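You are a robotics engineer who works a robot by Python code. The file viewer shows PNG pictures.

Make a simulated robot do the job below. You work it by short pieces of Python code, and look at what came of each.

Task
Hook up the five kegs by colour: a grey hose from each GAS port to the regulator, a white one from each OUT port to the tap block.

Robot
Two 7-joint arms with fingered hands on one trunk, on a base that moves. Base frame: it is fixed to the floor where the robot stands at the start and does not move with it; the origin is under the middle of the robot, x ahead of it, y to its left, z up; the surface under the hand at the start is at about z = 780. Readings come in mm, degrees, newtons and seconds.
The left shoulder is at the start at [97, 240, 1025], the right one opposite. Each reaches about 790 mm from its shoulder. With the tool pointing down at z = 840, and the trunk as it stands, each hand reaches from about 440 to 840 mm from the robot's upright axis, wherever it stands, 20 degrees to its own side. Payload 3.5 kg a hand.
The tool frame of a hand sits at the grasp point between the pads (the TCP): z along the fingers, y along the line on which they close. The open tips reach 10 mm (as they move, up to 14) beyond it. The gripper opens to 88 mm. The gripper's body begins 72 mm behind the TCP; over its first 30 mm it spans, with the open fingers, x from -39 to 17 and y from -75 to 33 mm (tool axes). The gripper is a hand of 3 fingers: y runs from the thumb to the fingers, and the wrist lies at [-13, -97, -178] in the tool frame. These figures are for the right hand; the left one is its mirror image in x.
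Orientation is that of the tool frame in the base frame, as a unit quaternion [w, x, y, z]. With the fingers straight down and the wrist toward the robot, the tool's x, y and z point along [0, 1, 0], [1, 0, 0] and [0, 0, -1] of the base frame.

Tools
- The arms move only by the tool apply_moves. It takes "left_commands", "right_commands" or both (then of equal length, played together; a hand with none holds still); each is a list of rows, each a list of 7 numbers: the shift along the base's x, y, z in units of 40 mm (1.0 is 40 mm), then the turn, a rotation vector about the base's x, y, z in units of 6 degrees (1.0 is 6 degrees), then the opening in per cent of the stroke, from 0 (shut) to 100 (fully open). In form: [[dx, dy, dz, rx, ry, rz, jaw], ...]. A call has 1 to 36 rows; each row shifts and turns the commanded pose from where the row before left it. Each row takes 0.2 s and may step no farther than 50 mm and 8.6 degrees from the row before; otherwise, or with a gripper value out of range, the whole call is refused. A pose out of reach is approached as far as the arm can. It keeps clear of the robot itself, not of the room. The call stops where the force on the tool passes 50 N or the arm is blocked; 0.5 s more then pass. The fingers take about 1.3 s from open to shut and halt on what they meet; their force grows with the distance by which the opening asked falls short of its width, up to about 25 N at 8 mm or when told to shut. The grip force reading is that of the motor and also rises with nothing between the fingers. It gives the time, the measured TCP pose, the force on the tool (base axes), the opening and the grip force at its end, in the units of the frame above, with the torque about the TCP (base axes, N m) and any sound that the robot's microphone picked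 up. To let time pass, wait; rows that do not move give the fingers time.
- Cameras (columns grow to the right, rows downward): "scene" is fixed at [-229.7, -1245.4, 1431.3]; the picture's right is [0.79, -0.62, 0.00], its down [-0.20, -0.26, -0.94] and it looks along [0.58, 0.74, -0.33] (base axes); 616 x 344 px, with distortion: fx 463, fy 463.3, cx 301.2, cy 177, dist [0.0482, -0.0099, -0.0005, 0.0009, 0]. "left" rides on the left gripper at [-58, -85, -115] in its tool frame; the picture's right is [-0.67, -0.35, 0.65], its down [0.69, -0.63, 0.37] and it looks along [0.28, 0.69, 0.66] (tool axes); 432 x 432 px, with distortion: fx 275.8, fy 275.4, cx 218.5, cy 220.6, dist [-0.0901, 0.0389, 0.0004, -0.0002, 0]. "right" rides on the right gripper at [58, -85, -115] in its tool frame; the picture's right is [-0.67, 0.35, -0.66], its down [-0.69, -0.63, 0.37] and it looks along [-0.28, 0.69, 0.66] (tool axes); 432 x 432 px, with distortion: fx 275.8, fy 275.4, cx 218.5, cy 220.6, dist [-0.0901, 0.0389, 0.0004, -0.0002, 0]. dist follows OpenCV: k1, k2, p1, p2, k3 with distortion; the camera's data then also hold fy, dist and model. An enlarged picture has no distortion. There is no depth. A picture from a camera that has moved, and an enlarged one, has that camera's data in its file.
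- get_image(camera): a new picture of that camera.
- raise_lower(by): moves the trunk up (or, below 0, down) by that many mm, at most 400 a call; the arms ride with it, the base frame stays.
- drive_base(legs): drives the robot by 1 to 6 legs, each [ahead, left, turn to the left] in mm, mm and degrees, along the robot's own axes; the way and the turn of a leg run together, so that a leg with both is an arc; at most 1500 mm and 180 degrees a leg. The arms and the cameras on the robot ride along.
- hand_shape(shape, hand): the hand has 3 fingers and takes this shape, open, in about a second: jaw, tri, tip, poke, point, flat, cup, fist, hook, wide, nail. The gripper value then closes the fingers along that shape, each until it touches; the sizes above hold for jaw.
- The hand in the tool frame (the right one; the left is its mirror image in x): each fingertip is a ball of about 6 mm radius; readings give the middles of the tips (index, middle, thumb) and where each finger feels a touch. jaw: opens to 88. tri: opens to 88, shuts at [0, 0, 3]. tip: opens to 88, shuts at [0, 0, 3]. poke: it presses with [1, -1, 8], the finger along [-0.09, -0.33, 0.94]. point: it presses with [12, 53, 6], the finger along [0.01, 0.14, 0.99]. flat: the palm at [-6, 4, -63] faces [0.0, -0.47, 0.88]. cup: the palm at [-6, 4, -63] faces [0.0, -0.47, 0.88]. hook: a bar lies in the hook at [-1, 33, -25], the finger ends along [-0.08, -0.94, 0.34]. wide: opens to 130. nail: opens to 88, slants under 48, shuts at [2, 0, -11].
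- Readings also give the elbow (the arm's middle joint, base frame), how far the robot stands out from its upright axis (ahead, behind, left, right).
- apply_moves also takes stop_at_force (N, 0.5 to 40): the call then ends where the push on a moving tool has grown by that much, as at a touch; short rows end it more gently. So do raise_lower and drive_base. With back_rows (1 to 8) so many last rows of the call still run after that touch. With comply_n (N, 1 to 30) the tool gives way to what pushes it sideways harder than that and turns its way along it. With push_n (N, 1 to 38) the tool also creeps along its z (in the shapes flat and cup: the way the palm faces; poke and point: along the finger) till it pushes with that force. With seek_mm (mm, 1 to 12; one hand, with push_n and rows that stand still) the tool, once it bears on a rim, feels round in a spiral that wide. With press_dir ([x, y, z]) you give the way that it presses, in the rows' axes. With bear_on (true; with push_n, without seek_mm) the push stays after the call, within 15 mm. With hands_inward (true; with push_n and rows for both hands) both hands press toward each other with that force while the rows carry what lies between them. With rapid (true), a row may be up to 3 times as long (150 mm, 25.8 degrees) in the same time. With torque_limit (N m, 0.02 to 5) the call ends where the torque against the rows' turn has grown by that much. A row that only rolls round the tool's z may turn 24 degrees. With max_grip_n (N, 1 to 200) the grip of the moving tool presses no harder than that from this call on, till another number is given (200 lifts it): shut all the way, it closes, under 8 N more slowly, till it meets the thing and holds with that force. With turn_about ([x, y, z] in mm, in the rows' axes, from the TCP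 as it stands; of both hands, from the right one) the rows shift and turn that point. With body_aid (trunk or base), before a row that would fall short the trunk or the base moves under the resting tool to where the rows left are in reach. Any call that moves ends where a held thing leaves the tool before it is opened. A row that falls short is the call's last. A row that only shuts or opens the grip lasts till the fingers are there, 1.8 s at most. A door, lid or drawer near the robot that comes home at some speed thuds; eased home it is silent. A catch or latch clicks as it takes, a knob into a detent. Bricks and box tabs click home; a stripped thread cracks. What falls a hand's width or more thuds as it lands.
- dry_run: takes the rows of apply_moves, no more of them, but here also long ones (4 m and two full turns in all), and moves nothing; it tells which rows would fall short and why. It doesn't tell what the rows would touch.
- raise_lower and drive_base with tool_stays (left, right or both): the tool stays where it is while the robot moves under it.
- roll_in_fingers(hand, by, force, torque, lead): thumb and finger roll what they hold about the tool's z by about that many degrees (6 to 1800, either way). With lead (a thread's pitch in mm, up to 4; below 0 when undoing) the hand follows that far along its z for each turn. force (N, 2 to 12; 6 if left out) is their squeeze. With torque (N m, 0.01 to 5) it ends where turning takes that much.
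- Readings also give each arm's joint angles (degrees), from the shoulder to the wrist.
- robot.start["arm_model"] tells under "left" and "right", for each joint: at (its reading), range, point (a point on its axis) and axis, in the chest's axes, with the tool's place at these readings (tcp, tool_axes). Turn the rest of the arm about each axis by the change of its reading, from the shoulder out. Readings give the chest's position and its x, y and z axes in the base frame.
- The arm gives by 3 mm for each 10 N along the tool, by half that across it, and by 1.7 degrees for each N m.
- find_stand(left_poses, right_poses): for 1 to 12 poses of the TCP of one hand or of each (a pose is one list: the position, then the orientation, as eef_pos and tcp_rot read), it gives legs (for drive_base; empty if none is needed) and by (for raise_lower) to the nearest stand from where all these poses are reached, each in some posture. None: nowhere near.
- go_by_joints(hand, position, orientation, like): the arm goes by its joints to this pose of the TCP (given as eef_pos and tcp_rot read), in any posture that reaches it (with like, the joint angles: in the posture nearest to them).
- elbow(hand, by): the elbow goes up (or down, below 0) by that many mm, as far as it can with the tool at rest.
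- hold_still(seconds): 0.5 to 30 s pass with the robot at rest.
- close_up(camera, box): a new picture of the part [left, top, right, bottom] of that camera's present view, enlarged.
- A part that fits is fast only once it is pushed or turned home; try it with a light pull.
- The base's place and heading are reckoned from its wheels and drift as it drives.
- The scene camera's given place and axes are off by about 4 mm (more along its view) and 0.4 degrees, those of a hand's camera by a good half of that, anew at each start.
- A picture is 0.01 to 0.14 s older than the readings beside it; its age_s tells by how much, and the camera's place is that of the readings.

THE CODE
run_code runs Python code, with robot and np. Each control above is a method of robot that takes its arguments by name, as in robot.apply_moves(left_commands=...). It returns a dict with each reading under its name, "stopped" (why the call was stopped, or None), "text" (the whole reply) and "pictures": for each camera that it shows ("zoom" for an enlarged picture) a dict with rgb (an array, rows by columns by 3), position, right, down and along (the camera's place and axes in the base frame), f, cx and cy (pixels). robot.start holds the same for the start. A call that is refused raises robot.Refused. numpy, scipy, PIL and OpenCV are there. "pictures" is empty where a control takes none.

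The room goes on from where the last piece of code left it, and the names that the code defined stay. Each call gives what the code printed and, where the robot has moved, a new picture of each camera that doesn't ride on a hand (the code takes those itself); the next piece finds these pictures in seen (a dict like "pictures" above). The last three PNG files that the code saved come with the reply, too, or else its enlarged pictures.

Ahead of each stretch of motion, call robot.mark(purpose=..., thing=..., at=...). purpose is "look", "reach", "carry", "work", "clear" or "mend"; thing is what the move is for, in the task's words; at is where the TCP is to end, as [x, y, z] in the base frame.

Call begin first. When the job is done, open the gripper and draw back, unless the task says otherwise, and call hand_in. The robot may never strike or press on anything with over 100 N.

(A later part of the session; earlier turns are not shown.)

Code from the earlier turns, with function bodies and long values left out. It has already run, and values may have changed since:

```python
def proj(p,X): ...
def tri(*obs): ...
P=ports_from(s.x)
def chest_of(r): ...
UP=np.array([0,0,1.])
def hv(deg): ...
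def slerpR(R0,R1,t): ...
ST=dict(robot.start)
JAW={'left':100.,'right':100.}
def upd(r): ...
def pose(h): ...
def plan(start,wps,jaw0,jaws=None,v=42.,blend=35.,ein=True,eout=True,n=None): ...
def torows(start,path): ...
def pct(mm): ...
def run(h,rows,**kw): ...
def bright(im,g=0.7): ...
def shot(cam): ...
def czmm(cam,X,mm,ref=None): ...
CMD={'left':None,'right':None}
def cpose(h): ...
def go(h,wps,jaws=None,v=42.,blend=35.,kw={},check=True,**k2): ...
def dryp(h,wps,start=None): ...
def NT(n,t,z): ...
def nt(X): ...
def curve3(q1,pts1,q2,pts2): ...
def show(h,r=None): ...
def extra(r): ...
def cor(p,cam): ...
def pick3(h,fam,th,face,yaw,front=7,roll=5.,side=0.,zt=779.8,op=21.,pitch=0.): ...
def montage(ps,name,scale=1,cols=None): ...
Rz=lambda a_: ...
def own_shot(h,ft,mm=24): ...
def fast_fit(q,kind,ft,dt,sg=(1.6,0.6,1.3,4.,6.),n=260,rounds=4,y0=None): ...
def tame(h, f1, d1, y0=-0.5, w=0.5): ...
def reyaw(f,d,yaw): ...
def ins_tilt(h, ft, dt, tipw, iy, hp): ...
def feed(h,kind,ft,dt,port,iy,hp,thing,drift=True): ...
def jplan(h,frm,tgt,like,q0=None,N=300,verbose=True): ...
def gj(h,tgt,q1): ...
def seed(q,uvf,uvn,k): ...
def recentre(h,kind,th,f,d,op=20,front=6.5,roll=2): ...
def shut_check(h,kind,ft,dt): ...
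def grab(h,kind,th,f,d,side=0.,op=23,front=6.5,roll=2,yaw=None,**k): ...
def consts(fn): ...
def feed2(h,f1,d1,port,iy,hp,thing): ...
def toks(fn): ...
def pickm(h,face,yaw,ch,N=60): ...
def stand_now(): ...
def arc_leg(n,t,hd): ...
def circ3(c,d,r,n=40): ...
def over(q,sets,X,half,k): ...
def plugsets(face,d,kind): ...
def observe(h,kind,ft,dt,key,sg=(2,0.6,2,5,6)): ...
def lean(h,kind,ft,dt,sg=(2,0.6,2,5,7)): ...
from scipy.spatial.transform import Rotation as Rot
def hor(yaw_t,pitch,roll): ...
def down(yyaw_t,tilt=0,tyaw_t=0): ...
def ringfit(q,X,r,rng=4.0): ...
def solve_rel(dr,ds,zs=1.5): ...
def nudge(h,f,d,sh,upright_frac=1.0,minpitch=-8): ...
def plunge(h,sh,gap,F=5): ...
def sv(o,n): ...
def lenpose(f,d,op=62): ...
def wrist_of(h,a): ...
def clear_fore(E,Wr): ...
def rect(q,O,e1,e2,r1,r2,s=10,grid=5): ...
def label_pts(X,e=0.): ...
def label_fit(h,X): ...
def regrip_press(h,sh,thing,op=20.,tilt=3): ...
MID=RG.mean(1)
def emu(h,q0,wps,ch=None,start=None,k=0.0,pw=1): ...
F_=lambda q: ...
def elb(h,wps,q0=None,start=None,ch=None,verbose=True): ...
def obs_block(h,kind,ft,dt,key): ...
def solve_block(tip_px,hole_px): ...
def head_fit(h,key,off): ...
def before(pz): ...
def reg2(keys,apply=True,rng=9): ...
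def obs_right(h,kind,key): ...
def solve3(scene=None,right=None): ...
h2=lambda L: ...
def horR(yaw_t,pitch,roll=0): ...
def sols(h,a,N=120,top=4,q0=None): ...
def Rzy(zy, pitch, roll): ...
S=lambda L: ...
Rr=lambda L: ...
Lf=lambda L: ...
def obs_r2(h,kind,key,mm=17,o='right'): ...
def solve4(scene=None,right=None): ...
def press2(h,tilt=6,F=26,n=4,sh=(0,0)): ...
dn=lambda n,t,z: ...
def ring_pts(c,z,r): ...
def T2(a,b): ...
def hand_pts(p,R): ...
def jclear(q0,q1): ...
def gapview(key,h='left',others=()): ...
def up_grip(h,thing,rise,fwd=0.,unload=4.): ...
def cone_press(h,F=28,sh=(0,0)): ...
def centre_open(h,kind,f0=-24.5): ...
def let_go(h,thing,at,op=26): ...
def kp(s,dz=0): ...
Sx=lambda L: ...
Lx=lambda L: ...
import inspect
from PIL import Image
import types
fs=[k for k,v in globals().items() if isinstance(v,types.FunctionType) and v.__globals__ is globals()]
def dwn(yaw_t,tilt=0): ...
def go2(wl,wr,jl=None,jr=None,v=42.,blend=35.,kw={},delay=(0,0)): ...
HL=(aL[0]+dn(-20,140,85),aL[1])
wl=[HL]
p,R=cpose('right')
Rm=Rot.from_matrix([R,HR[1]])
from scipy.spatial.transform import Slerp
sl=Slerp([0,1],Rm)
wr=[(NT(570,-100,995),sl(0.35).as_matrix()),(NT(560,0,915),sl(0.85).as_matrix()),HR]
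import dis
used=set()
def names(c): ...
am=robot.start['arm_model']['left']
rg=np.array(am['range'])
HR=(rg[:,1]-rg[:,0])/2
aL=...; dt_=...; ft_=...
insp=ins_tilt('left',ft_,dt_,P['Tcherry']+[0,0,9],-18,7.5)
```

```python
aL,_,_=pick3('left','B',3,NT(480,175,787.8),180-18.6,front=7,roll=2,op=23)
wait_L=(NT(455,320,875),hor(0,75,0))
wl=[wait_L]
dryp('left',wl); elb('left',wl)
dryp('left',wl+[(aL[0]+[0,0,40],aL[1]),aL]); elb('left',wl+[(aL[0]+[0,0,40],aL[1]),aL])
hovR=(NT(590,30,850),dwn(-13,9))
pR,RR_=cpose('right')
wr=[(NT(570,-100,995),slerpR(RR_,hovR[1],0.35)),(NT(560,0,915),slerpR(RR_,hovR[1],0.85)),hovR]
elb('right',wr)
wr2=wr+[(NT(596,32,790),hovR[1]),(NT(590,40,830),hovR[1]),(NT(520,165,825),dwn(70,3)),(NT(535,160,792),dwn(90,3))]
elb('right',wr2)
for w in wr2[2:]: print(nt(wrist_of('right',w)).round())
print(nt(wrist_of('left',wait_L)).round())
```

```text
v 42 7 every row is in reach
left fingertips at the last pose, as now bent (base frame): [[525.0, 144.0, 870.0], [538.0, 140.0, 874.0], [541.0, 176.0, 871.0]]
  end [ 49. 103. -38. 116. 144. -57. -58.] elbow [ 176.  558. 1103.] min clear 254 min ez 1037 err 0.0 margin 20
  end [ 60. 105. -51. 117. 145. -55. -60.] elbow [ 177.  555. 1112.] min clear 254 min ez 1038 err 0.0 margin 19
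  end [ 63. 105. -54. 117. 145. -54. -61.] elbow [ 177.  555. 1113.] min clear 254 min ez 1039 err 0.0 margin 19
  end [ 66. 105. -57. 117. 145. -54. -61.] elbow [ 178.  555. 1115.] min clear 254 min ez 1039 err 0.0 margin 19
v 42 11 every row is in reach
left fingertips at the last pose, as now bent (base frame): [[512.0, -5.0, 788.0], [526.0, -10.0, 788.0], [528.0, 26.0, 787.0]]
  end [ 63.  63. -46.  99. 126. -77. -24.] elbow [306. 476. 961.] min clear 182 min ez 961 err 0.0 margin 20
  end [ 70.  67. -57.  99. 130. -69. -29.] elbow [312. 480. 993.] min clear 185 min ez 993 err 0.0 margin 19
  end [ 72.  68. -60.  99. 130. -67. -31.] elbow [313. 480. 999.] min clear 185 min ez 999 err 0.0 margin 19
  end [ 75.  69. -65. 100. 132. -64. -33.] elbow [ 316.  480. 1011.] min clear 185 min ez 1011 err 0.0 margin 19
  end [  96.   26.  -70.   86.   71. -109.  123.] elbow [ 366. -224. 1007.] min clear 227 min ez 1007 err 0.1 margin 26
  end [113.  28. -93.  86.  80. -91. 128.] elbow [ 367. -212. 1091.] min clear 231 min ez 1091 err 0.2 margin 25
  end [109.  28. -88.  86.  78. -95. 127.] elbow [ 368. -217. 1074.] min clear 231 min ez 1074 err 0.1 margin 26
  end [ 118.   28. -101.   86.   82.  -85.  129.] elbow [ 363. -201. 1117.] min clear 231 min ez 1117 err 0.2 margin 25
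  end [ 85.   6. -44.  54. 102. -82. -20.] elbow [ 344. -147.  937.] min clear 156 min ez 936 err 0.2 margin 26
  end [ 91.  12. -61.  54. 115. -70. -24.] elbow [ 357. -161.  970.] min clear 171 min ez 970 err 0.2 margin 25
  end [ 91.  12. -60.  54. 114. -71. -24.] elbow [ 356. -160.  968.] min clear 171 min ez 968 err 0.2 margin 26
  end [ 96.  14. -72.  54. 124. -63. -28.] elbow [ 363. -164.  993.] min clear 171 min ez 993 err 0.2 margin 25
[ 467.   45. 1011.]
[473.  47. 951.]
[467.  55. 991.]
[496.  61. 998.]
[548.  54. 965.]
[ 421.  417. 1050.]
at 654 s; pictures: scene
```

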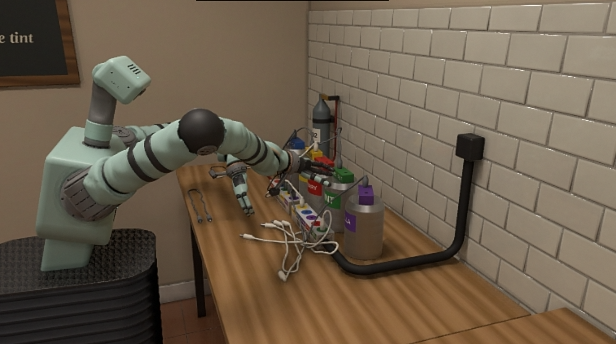

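```python
robot.mark(purpose='reach',thing='white hose for the cherry keg',at=[float(x) for x in NT(596,32,790)])
r=go2(wl,wr,jl=[pct(23)],jr=[pct(45),pct(20),pct(14)])
X=NT(595,32,792)
qs=czmm('scene',X,60); qr_=czmm('right',X,60); ql=czmm('left',X,60)
for nm,q_ in(('a',qs),('b',qr_),('c',ql)):
    pts=[NT(597,42,791),NT(594,29,793),NT(591,16,795),NT(589,2,795)]
    im=Image.fromarray(bright(q_['rgb'])).convert('RGB')
    from PIL import ImageDraw
    k_=2; im=im.resize((im.width*k_,im.height*k_),Image.LANCZOS); d_=ImageDraw.Draw(im)
    for p_ in pts:
        u=np.ravel(proj(q_,p_))*k_+ (k_-1)/2; d_.ellipse([u[0]-3,u[1]-3,u[0]+3,u[1]+3],outline=(255,0,0))
    im.save(nm+'.png')
print(ST['right_fingertips'])
```

```text
t 658.1  l p [535.5, 156.9, 873.7] F [0.3, 0.1, 0.8] w 22.6 gf 0.1 q [64, 106, -55, 118, 145, -54, -61] ez 1117
t 658.1  r p [571.6, -159.6, 849.6] F [0.1, 0.2, 0.2] w 14.1 gf 0.0 q [124, 27, -108, 87, 84, -78, 130] ez 1140
   | stops so far: 1
rows 15
[[5.3, 12.9, 3.0], [-8.4, 12.7, 3.2], [-0.5, -14.0, 2.3]]
at 658 s; pictures: scene, a.png, b.png, c.png
```

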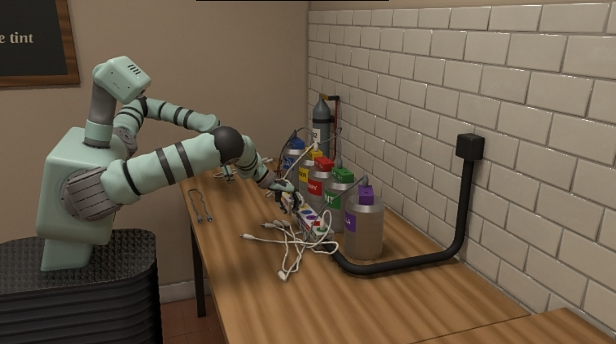

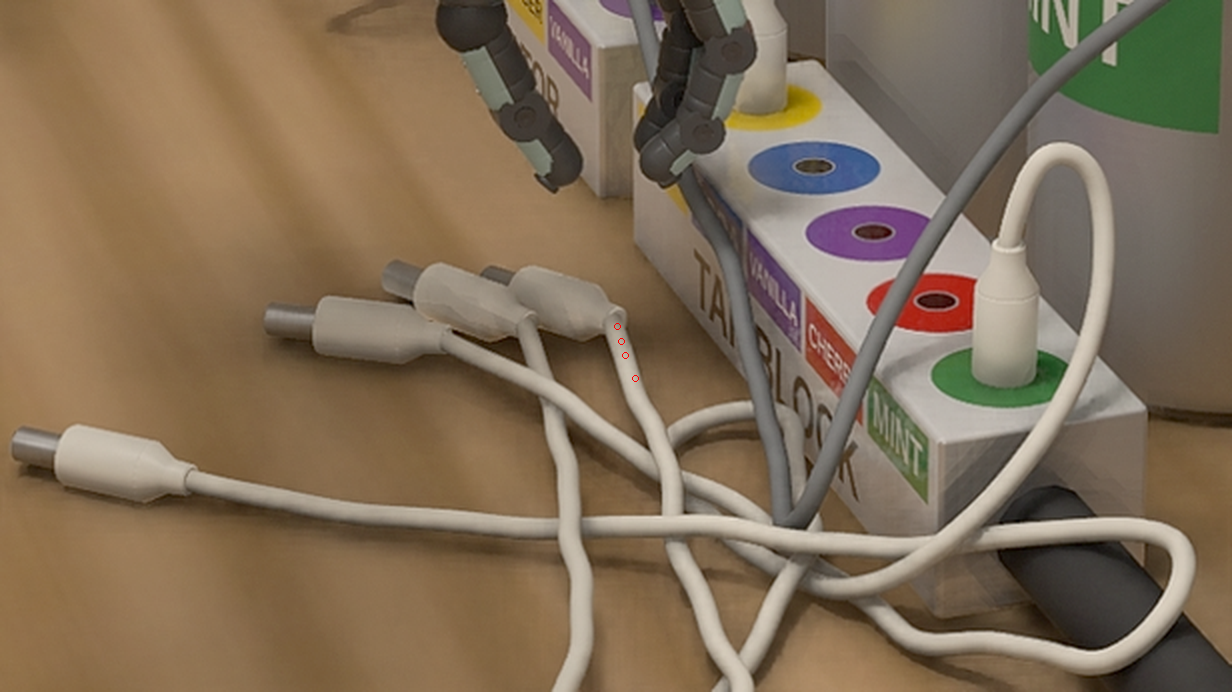

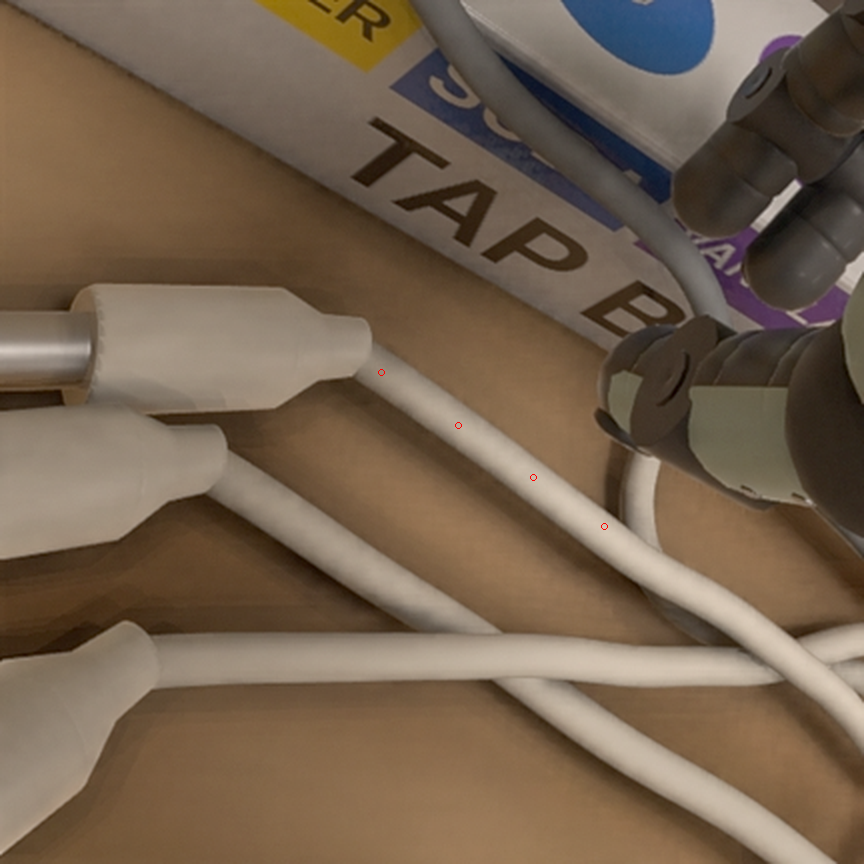

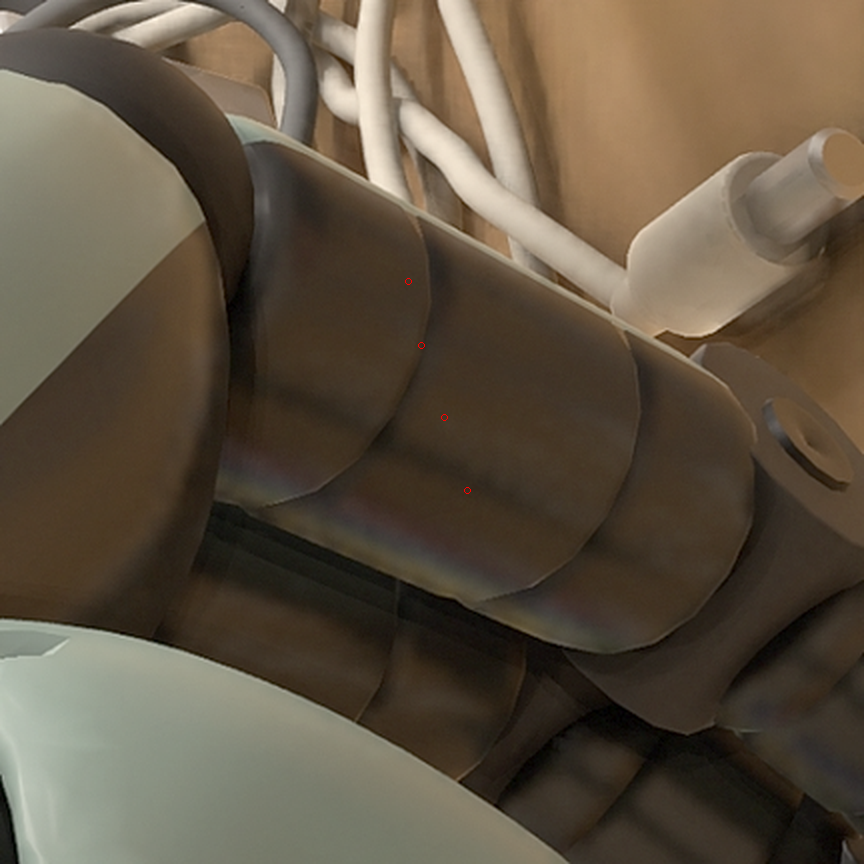

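```python
Rp=dwn(-13,20); tgt=NT(590.7,17,796.9)
robot.mark(purpose='reach',thing='white hose for the cherry keg',at=[float(x) for x in tgt])
r=go('right',[(tgt-Rp[:,2]*30,Rp)],jaws=[pct(13)],v=20)
r=go('right',[(tgt,Rp)],v=8,kw=dict(stop_at_force=4))
X=NT(591,17,800)
qs=czmm('scene',X,50); qr_=czmm('right',X,45)
Image.fromarray(bright(qs['rgb'])).resize((1232,692),Image.LANCZOS).save('a.png')
Image.fromarray(bright(qr_['rgb'])).resize((864,864),Image.LANCZOS).save('b.png')
print(ST.get('right_touch'))
```

```text
t 659.4  r p [558.1, -167.4, 826.7] F [-0.5, -0.2, 0.0] w 14.1 gf 0.0 q [124, 25, -115, 95, 72, -85, 149] ez 1135
   | stops so far: 1
   err [ 1.6 -0.5  1.6] ang 0.40 rows 5
t 661.0  r p [565.9, -173.5, 797.7] F [-0.7, 0.1, 0.3] w 14.1 gf 0.0 q [120, 23, -115, 91, 68, -83, 149] ez 1115
   | stops so far: 1
   err [ 0.6 -1.2  0.8] ang 0.28 rows 6
[[5.4, 42.8, -3.8], None, None]
at 661 s; pictures: scene, a.png, b.png
```

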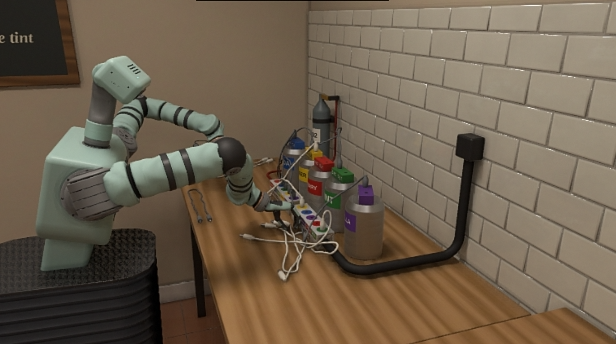

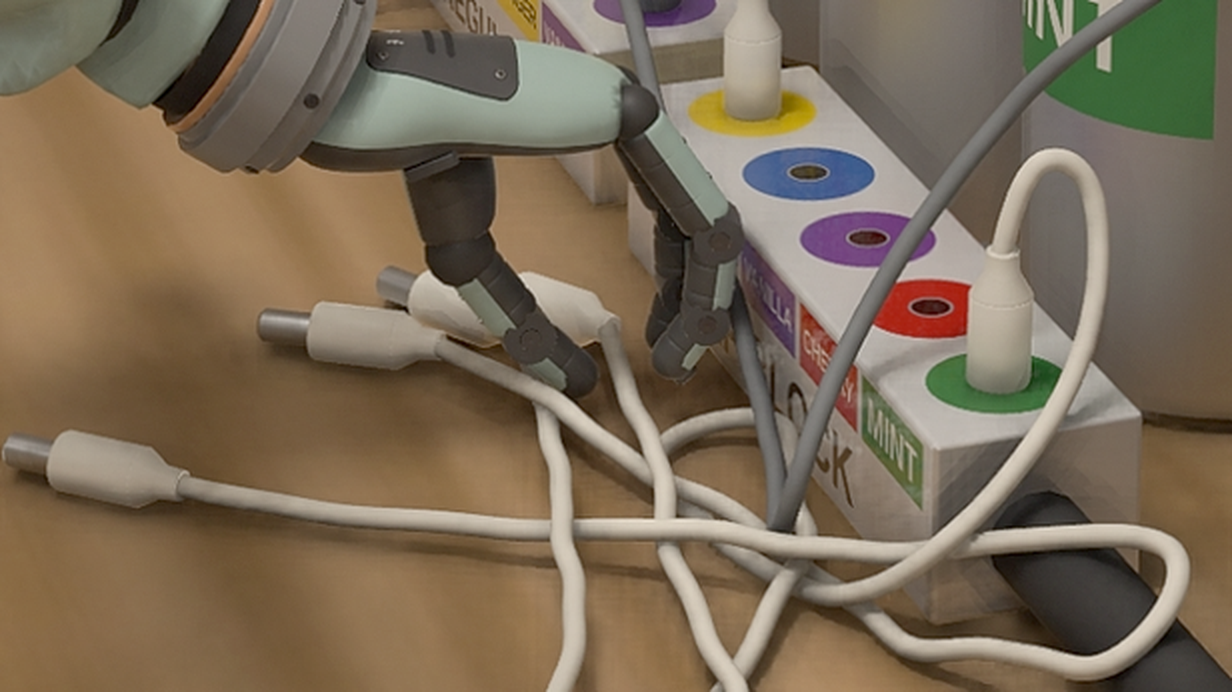

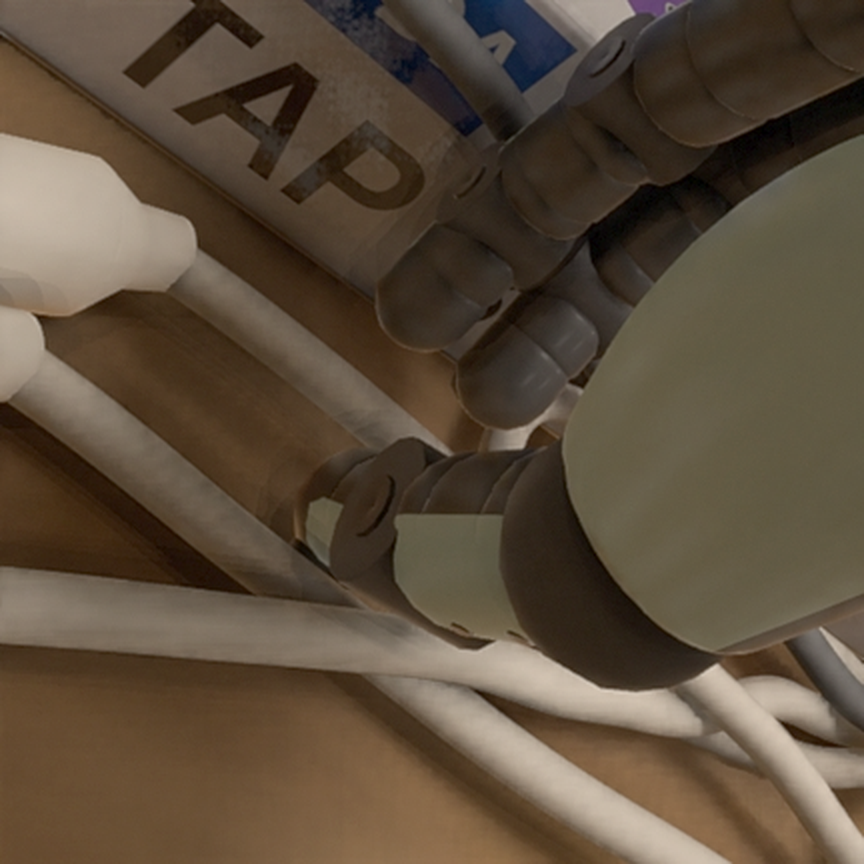

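```python
r=run('right',[[-0.02,0.01,-0.04,0,0,0,pct(8)],[0,0,-0.01,0,0,0,0],[0,0,0,0,0,0,0]],max_grip_n=12)
CMD['right']=None
print(ST.get('right_touch'),ST['right_fingertips'])
qs=czmm('scene',X,50); qr_=czmm('right',X,45)
Image.fromarray(bright(qs['rgb'])).resize((1232,692),Image.LANCZOS).save('a.png')
Image.fromarray(bright(qr_['rgb'])).resize((864,864),Image.LANCZOS).save('b.png')
```

```text
t 662.5  r p [564.4, -173.3, 796.2] F [-0.1, -1.5, 1.6] w 0.3 gf 12.0 q [119, 23, -116, 91, 68, -83, 150] ez 1111
   | right_touch: [-, -, [3.6, -14.2, 10.9]]
   | stops so far: 1
[None, None, [3.6, -14.2, 10.9]] [[6.1, 2.0, 4.5], [-9.5, 4.1, 5.5], [0.9, -11.2, 4.4]]
at 663 s; pictures: scene, a.png, b.png
```

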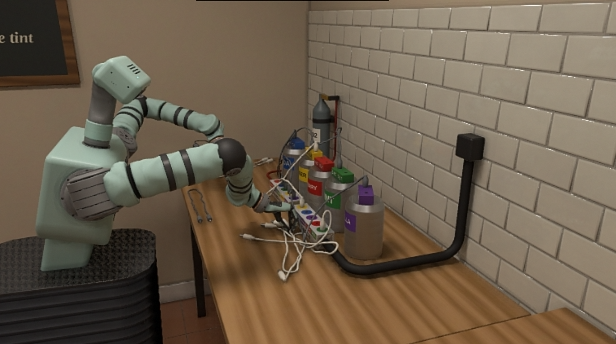

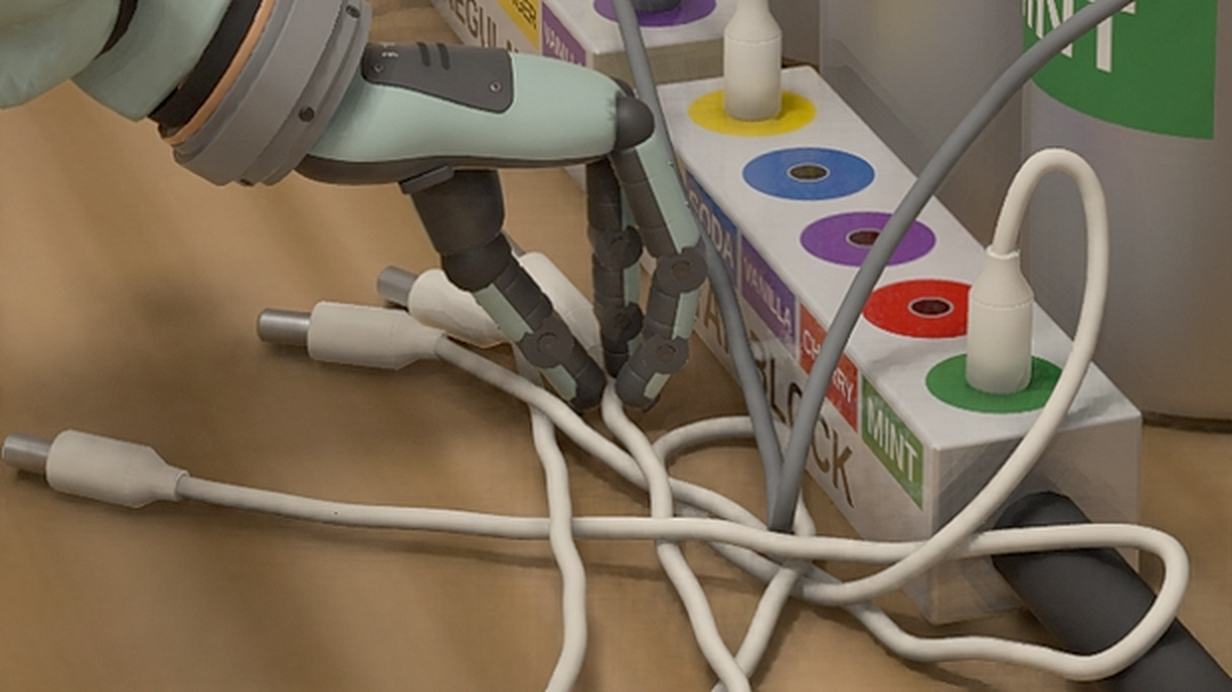

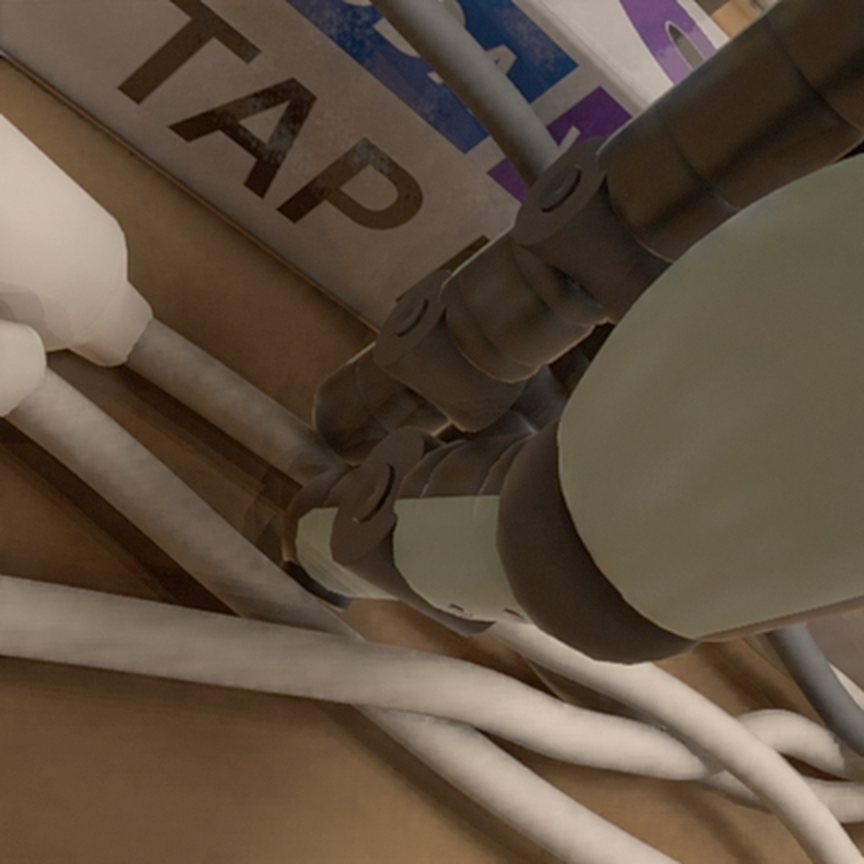

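```python
robot.mark(purpose='mend',thing='white hose for the cherry keg',at=[float(x) for x in NT(589,17,793)])
r=run('right',[[0,0,0,0,0,0,pct(14)]])
print(ST.get('right_touch'),ST['right_fingertips'])
qs=czmm('scene',X,50); qr_=czmm('right',X,45)
Image.fromarray(bright(qs['rgb'])).resize((1232,692),Image.LANCZOS).save('a.png')
Image.fromarray(bright(qr_['rgb'])).resize((864,864),Image.LANCZOS).save('b.png')
```

```text
t 663.9  r p [564.4, -173.1, 795.9] F [-0.2, 0.2, 0.8] w 14.2 gf 0.2 q [119, 23, -116, 91, 68, -83, 150] ez 1111
   | right_touch: [-, -, [3.9, -16.3, 9.8]]
   | stops so far: 1
[None, None, [3.9, -16.3, 9.8]] [[4.7, 14.0, 3.5], [-7.9, 13.5, 2.6], [0.2, -13.4, 1.6]]
at 664 s; pictures: scene, a.png, b.png
```

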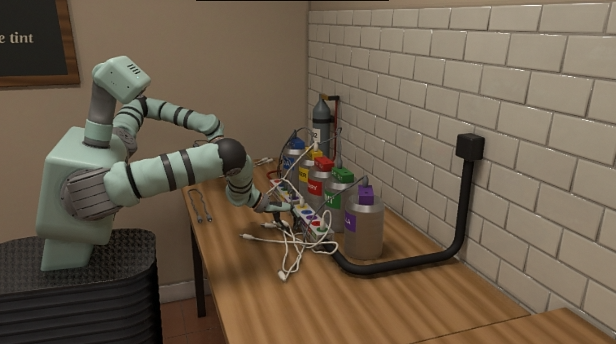

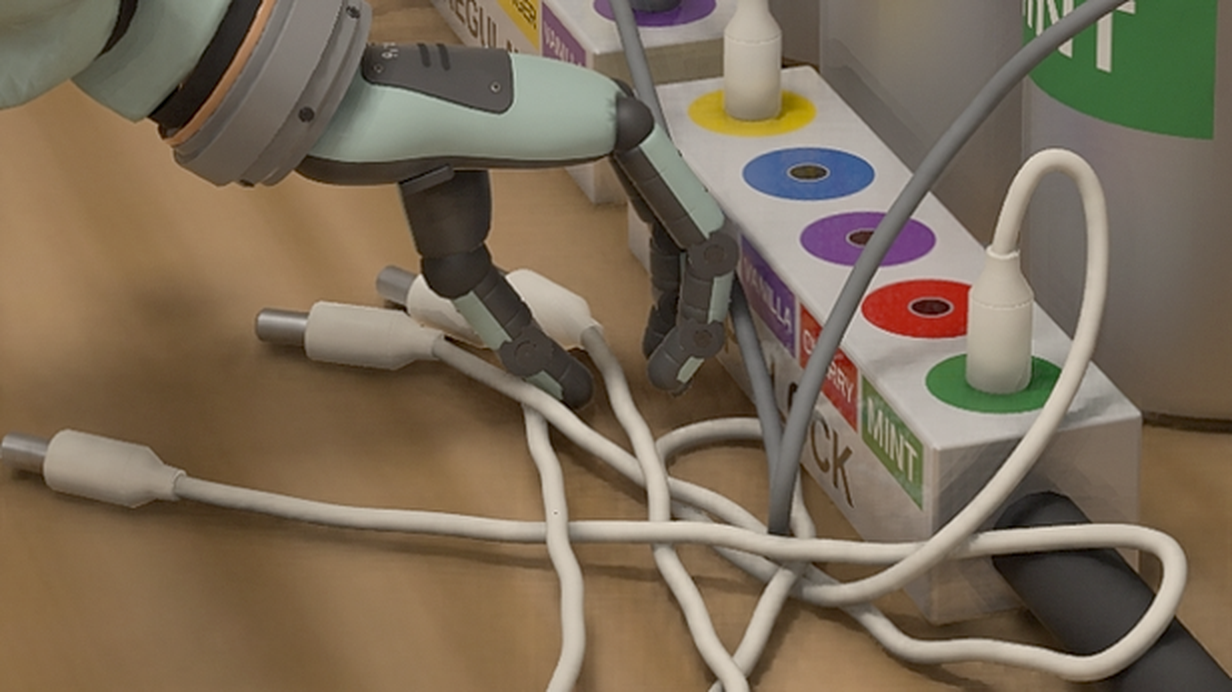

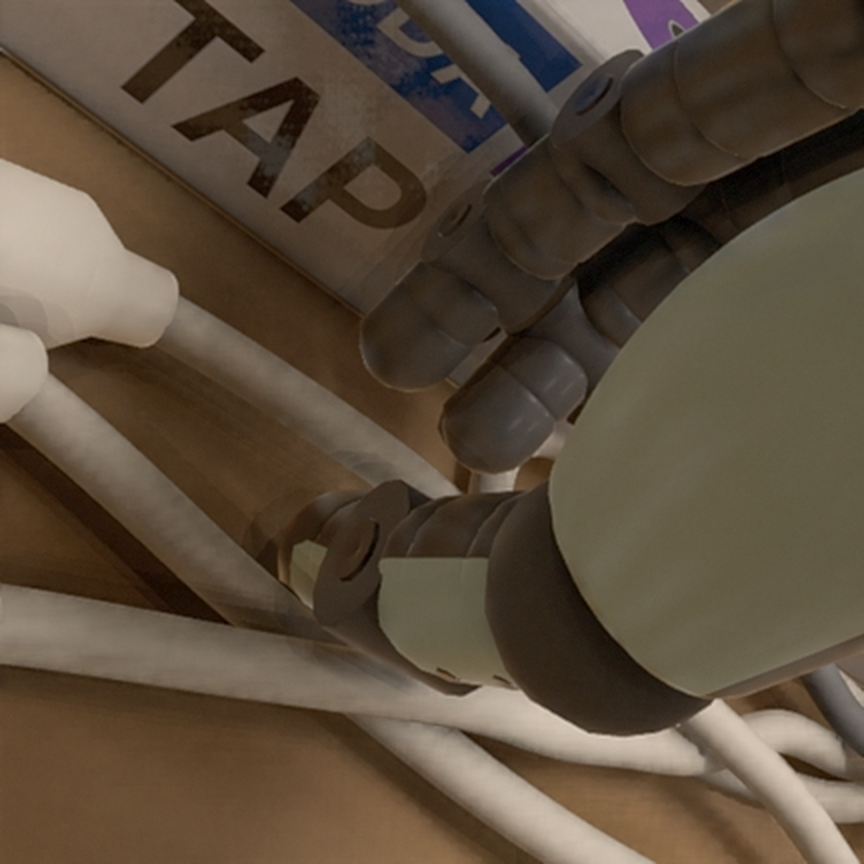

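```python
print(toks(curve3)); print(toks(tri))
S_=lambda L:[((u+.5)/2-.5,(v+.5)/2-.5) for u,v in L]
out=curve3(qs,S_([(592,338),(605,360),(614,385),(628,410),(645,440),(655,470)]),qr_,S_([(170,318),(250,368),(330,418),(400,462),(450,497)]))
print(out)
pR,RR_=pose('right')
for nm,tp,us,ur in zip(('idx','mid','th'),ST['right_fingertips'],((660,343),(670,368),(570,383)),((408,342),(492,425),(320,545))):
    w=pR+RR_@np.array(tp); print(nm,nt(w).round(1),np.ravel(proj(qs,w)).round(1)*2,np.ravel(proj(qr_,w)).round(1)*2)
```

```text
np array + NULL|self pts2 float CALL pts2 np vstack + NULL|self zip + NULL pts2 None -1 BINARY_SLICE pts2 1 None BINARY_SLICE CALL GET_ITER a b SWAP BUILD_LIST SWAP GET_ITER to L2 UNPACK_SEQUENCE a, b np linspace + NULL|self a, b 12 False ('endpoint',) CALL_KW LIST_APPEND to L1 END_FOR SWAP b a CALL dn BUILD_LIST out pts1 GET_ITER to L14 u dn GET_ITER v SWAP BUILD_LIST SWAP GET_ITER to L5 v tri + NULL q1, u BUILD_TUPLE q2, v BUILD_TUPLE CALL LIST_APPEND to L4 END_FOR c v np array + NULL|self c GET_ITER x SWAP BUILD_LIST SWAP GET_ITER to L7 x, x 1 BINARY_SUBSCR 0 BINARY_SUBSCR LIST_APPEND to L6 END_FOR SWAP x CALL e range + NULL len + NULL e CALL CALL GET_ITER i SWAP BUILD_LIST SWAP GET_ITER to L11 i, e i BINARY_SUBSCR 2.5 bool(<) to L9 to L8 e, i BINARY_SUBSCR e max + NULL i 3 - 0 CALL i 4 + BINARY_SLICE min + NULL|self CALL bool(<=) to L10 to L8 i LIST_APPEND to L8 END_FOR loc i out append + NULL|self loc GET_ITER i SWAP BUILD_LIST SWAP GET_ITER to L13 i nt + NULL c, i BINARY_SUBSCR 0 BINARY_SUBSCR CALL round + NULL|self CALL LIST_APPEND to L12 END_FOR SWAP i None 3 BINARY_SLICE CALL to L3 END_FOR out RETURN_VALUE SWAP SWAP b a RERAISE SWAP SWAP v RERAISE SWAP SWAP x RERAISE SWAP SWAP i RERAISE SWAP SWAP i RERAISE
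np zeros + NULL|self (3, 3) CALL A np zeros + NULL|self 3 CALL b BUILD_LIST rs obs GET_ITER to L2 UNPACK_SEQUENCE p, uv ray + NULL p, uv CALL UNPACK_SEQUENCE o, v np eye + NULL|self 3 CALL np outer + NULL|self v, v CALL - M, A M += A, b M, o @ += b, rs append + NULL|self o, M BUILD_TUPLE CALL to L1 END_FOR np linalg solve + NULL|self A, b CALL X, X rs GET_ITER o M SWAP BUILD_LIST SWAP GET_ITER to L4 UNPACK_SEQUENCE o, M round + NULL float + NULL np linalg norm + NULL|self M, X o - @ CALL CALL 1 CALL LIST_APPEND to L3 END_FOR SWAP M o BUILD_TUPLE RETURN_VALUE SWAP SWAP M o RERAISE
[[array([591.,  39., 792.]), array([590.,  38., 792.])], [array([587.,  18., 795.]), array([587.,  17., 795.])], [array([588.,   9., 793.]), array([588.,   9., 793.])], [], [], []]
idx [605.2  17.4 797.3] [668.2 343. ] [411. 333.]
mid [601.6   5.2 798. ] [670.  361.2] [488.2 405.2]
th [578.4  18.8 789.9] [571.2 380.6] [350.  546.4]
at 664 s; pictures: none, as the robot has not moved
```

```python
Rp=dwn(-13,7); tgt=NT(587,16,793.6)
r=go('right',[(tgt,Rp)],jaws=[pct(9)],v=12,kw=dict(stop_at_force=7))
print(ST.get('right_touch'),ST['right_fingertips'])
qs=czmm('scene',X,50); qr_=czmm('right',X,45)
Image.fromarray(bright(qs['rgb'])).resize((1232,692),Image.LANCZOS).save('a.png')
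Image.fromarray(bright(qr_['rgb'])).resize((864,864),Image.LANCZOS).save('b.png')
```

```text
t 665.9  r p [561.7, -170.9, 793.7] F [-0.6, -0.3, 0.1] w 10.4 gf 0.1 q [118, 25, -112, 86, 79, -74, 133] ez 1115
   | stops so far: 1
   err [0.3 1.2 0.1] ang 0.37 rows 8
[None, None, [3.9, -16.3, 9.8]] [[5.3, 11.3, 2.5], [-9.2, 11.2, 3.0], [-0.4, -11.0, 2.1]]
at 666 s; pictures: scene, a.png, b.png
```

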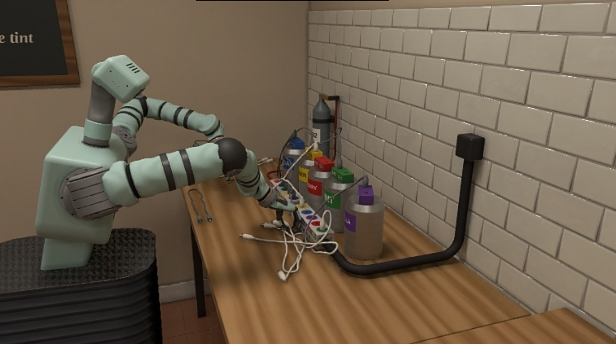

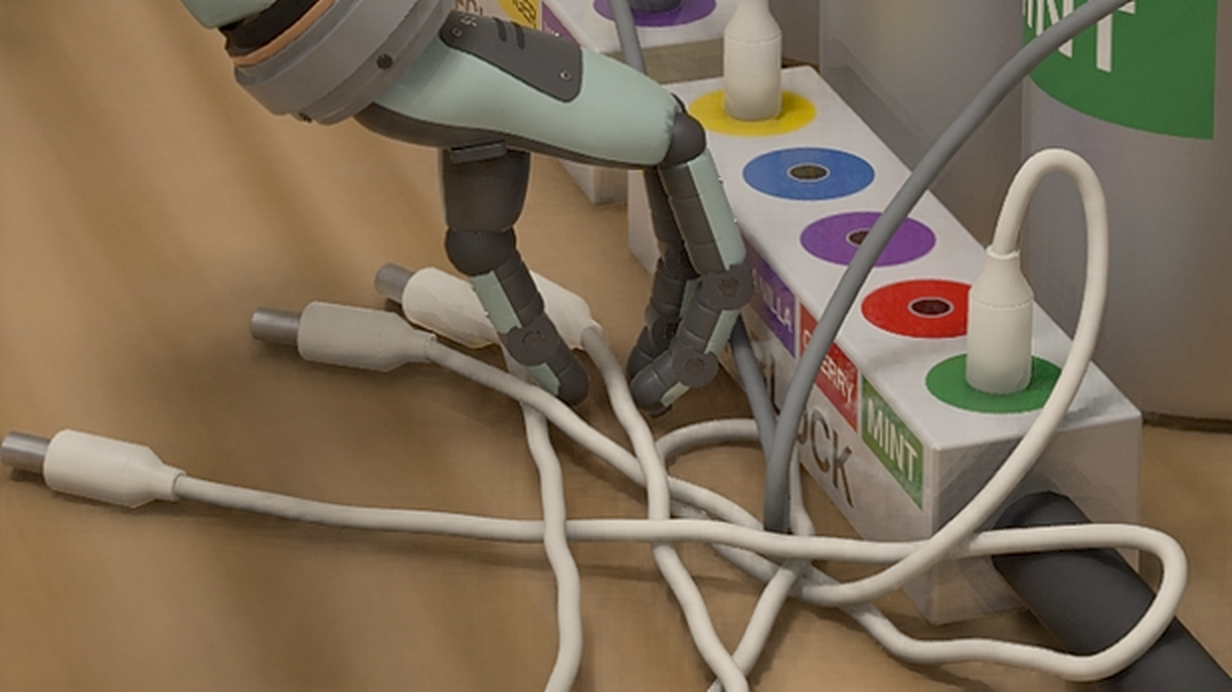

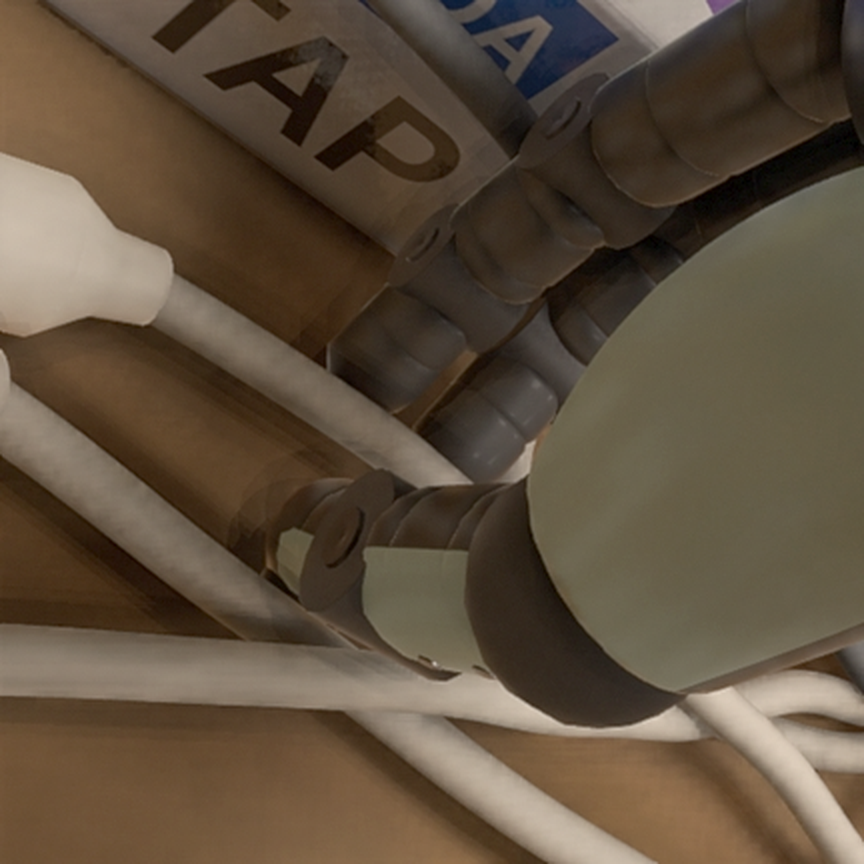

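```python
r=run('right',[[0,0,-0.03,0,0,0,pct(5)],[0,0,-0.01,0,0,0,0],[0,0,0,0,0,0,0]],max_grip_n=12)
CMD['right']=None
print(r.get('right_touch'),ST['right_fingertips'])
qs=czmm('scene',X,50); qr_=czmm('right',X,45)
Image.fromarray(bright(qs['rgb'])).resize((1232,692),Image.LANCZOS).save('a.png')
Image.fromarray(bright(qr_['rgb'])).resize((864,864),Image.LANCZOS).save('b.png')
```

```text
t 667.1  r p [562.4, -172.8, 793.4] F [1.5, -1.1, 2.5] w 5.6 gf 3.1 q [118, 25, -112, 86, 79, -74, 133] ez 1114
   | right_touch: [-, -, [2.5, -13.4, 10.9]]
   | stops so far: 1
[None, None, [2.5, -13.4, 10.9]] [[4.4, 10.4, 3.4], [-10.6, 3.9, 4.0], [-0.4, -11.0, 2.1]]
at 667 s; pictures: scene, a.png, b.png
```

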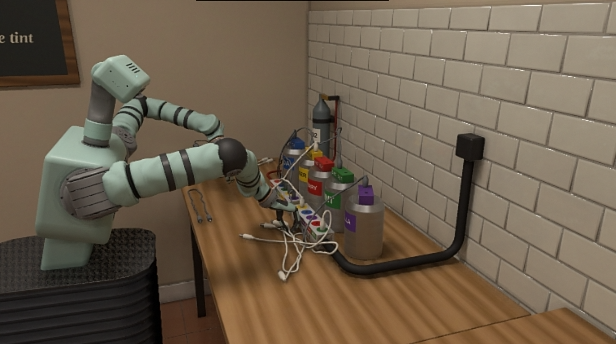

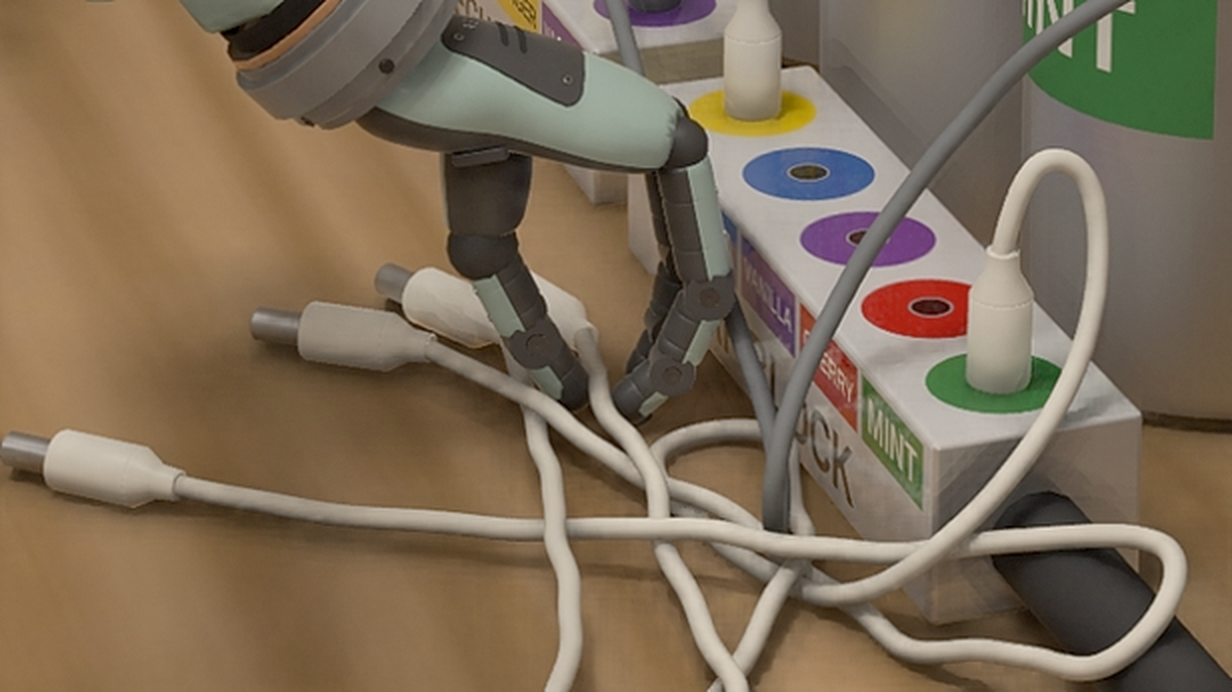

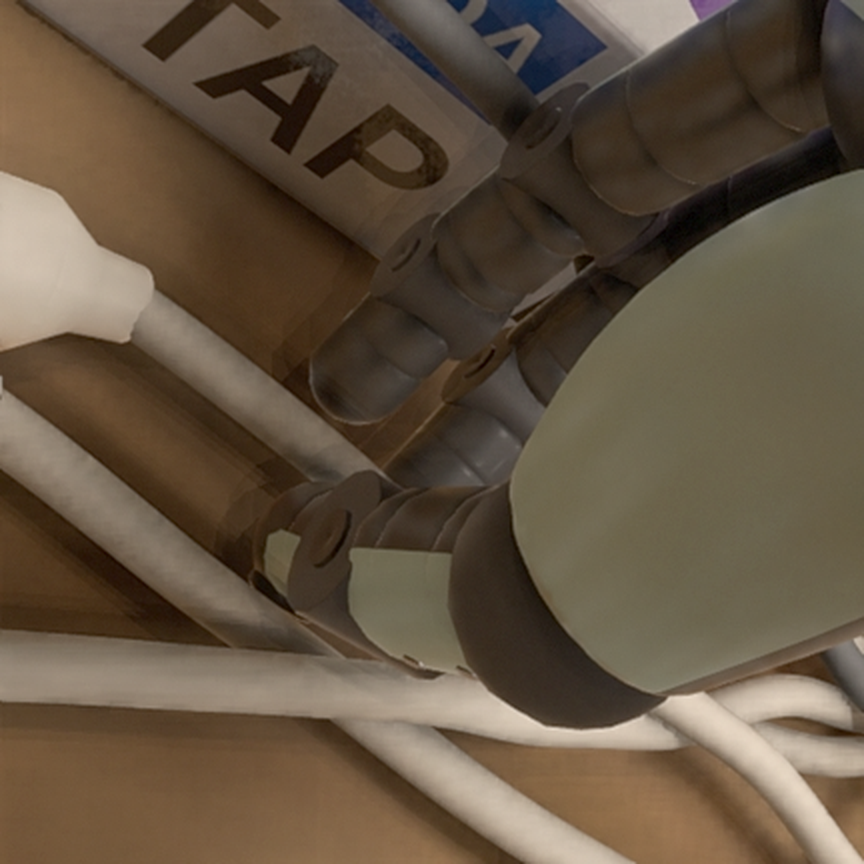

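```python
r=run('right',[[0,0,0,0,0,0,0]]*3,max_grip_n=12)
print(r.get('right_touch'),ST['right_fingertips'])
qs=czmm('scene',X,50); qr_=czmm('right',X,45)
Image.fromarray(bright(qs['rgb'])).resize((1232,692),Image.LANCZOS).save('a.png')
Image.fromarray(bright(qr_['rgb'])).resize((864,864),Image.LANCZOS).save('b.png')
```

```text
t 667.8  r p [562.8, -173.2, 790.5] F [0.0, 0.3, 0.5] w 4.9 gf 12.1 q [118, 25, -112, 86, 79, -74, 133] ez 1114
   | stops so far: 1
None [[3.7, 6.1, 2.2], [-10.1, 4.1, 2.8], [0.0, -7.9, 2.8]]
at 668 s; pictures: scene, a.png, b.png
```

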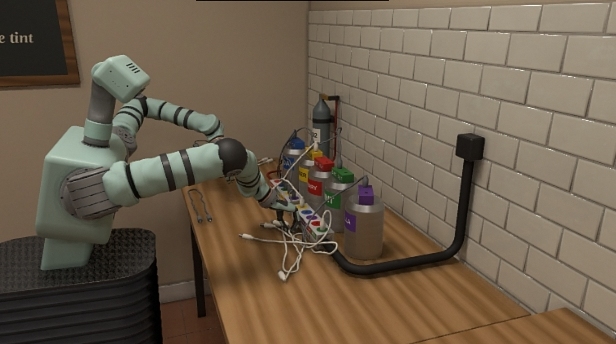

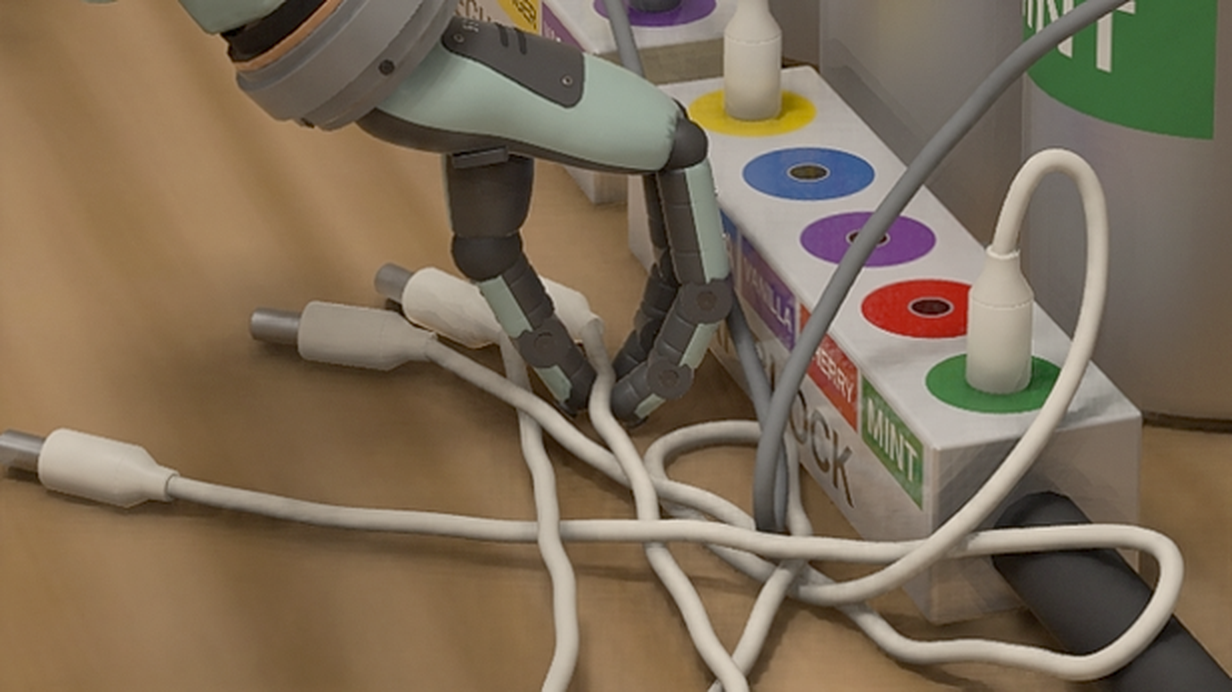

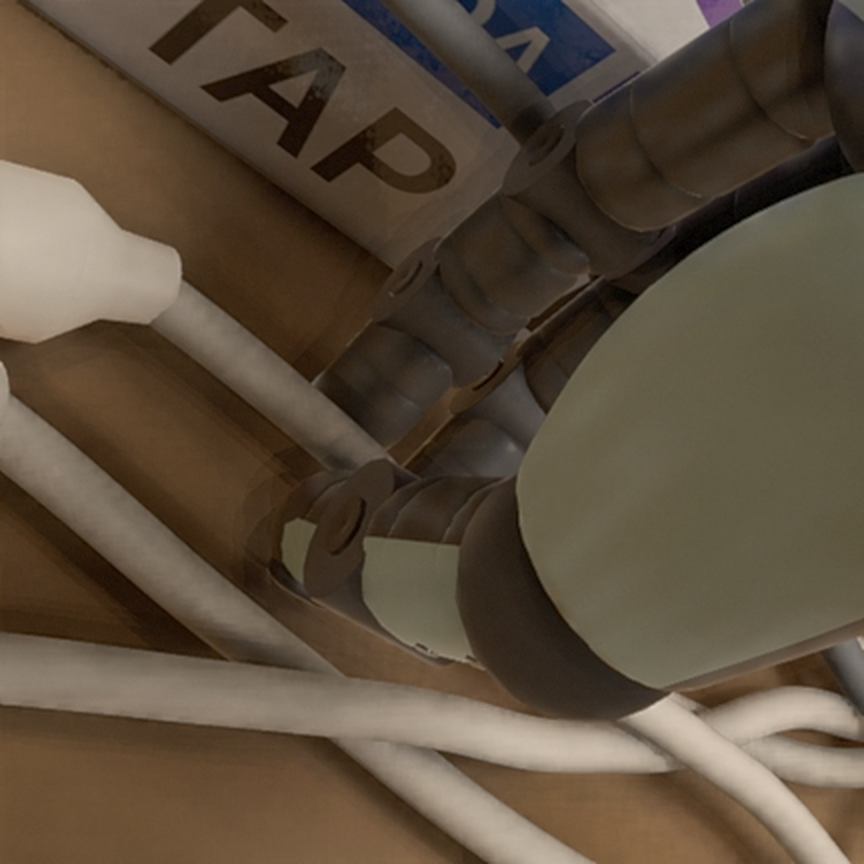

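```python
robot.mark(purpose='carry',thing='white hose for the cherry keg',at=[float(x) for x in NT(530,122,800)])
wps=[(NT(580,22,825),dwn(-10,7)),(NT(562,55,852),dwn(15,5)),(NT(520,105,852),dwn(55,2)),(NT(490,122,842),dwn(80,0))]
elb('right',wps,verbose=False)
r=go('right',wps,v=18,blend=20)
X=NT(520,60,810)
qs=czmm('scene',X,110); qr_=shot('right'); ql=shot('left')
Image.fromarray(bright(qs['rgb'])).resize((1232,692),Image.LANCZOS).save('a.png')
Image.fromarray(np.hstack([bright(ql['rgb']),bright(qr_['rgb'])])).resize((1728,864),Image.LANCZOS).save('b.png')
```

```text
t 674.6  r p [503.0, -39.2, 842.8] F [0.1, -0.9, 0.1] w 4.9 gf 11.7 q [109, 32, -87, 85, 118, -48, 0] ez 1080
   | stops so far: 1
   err [-0.3  1.5  0.8] ang 0.70 rows 32
at 676 s; pictures: scene, a.png, b.png
```

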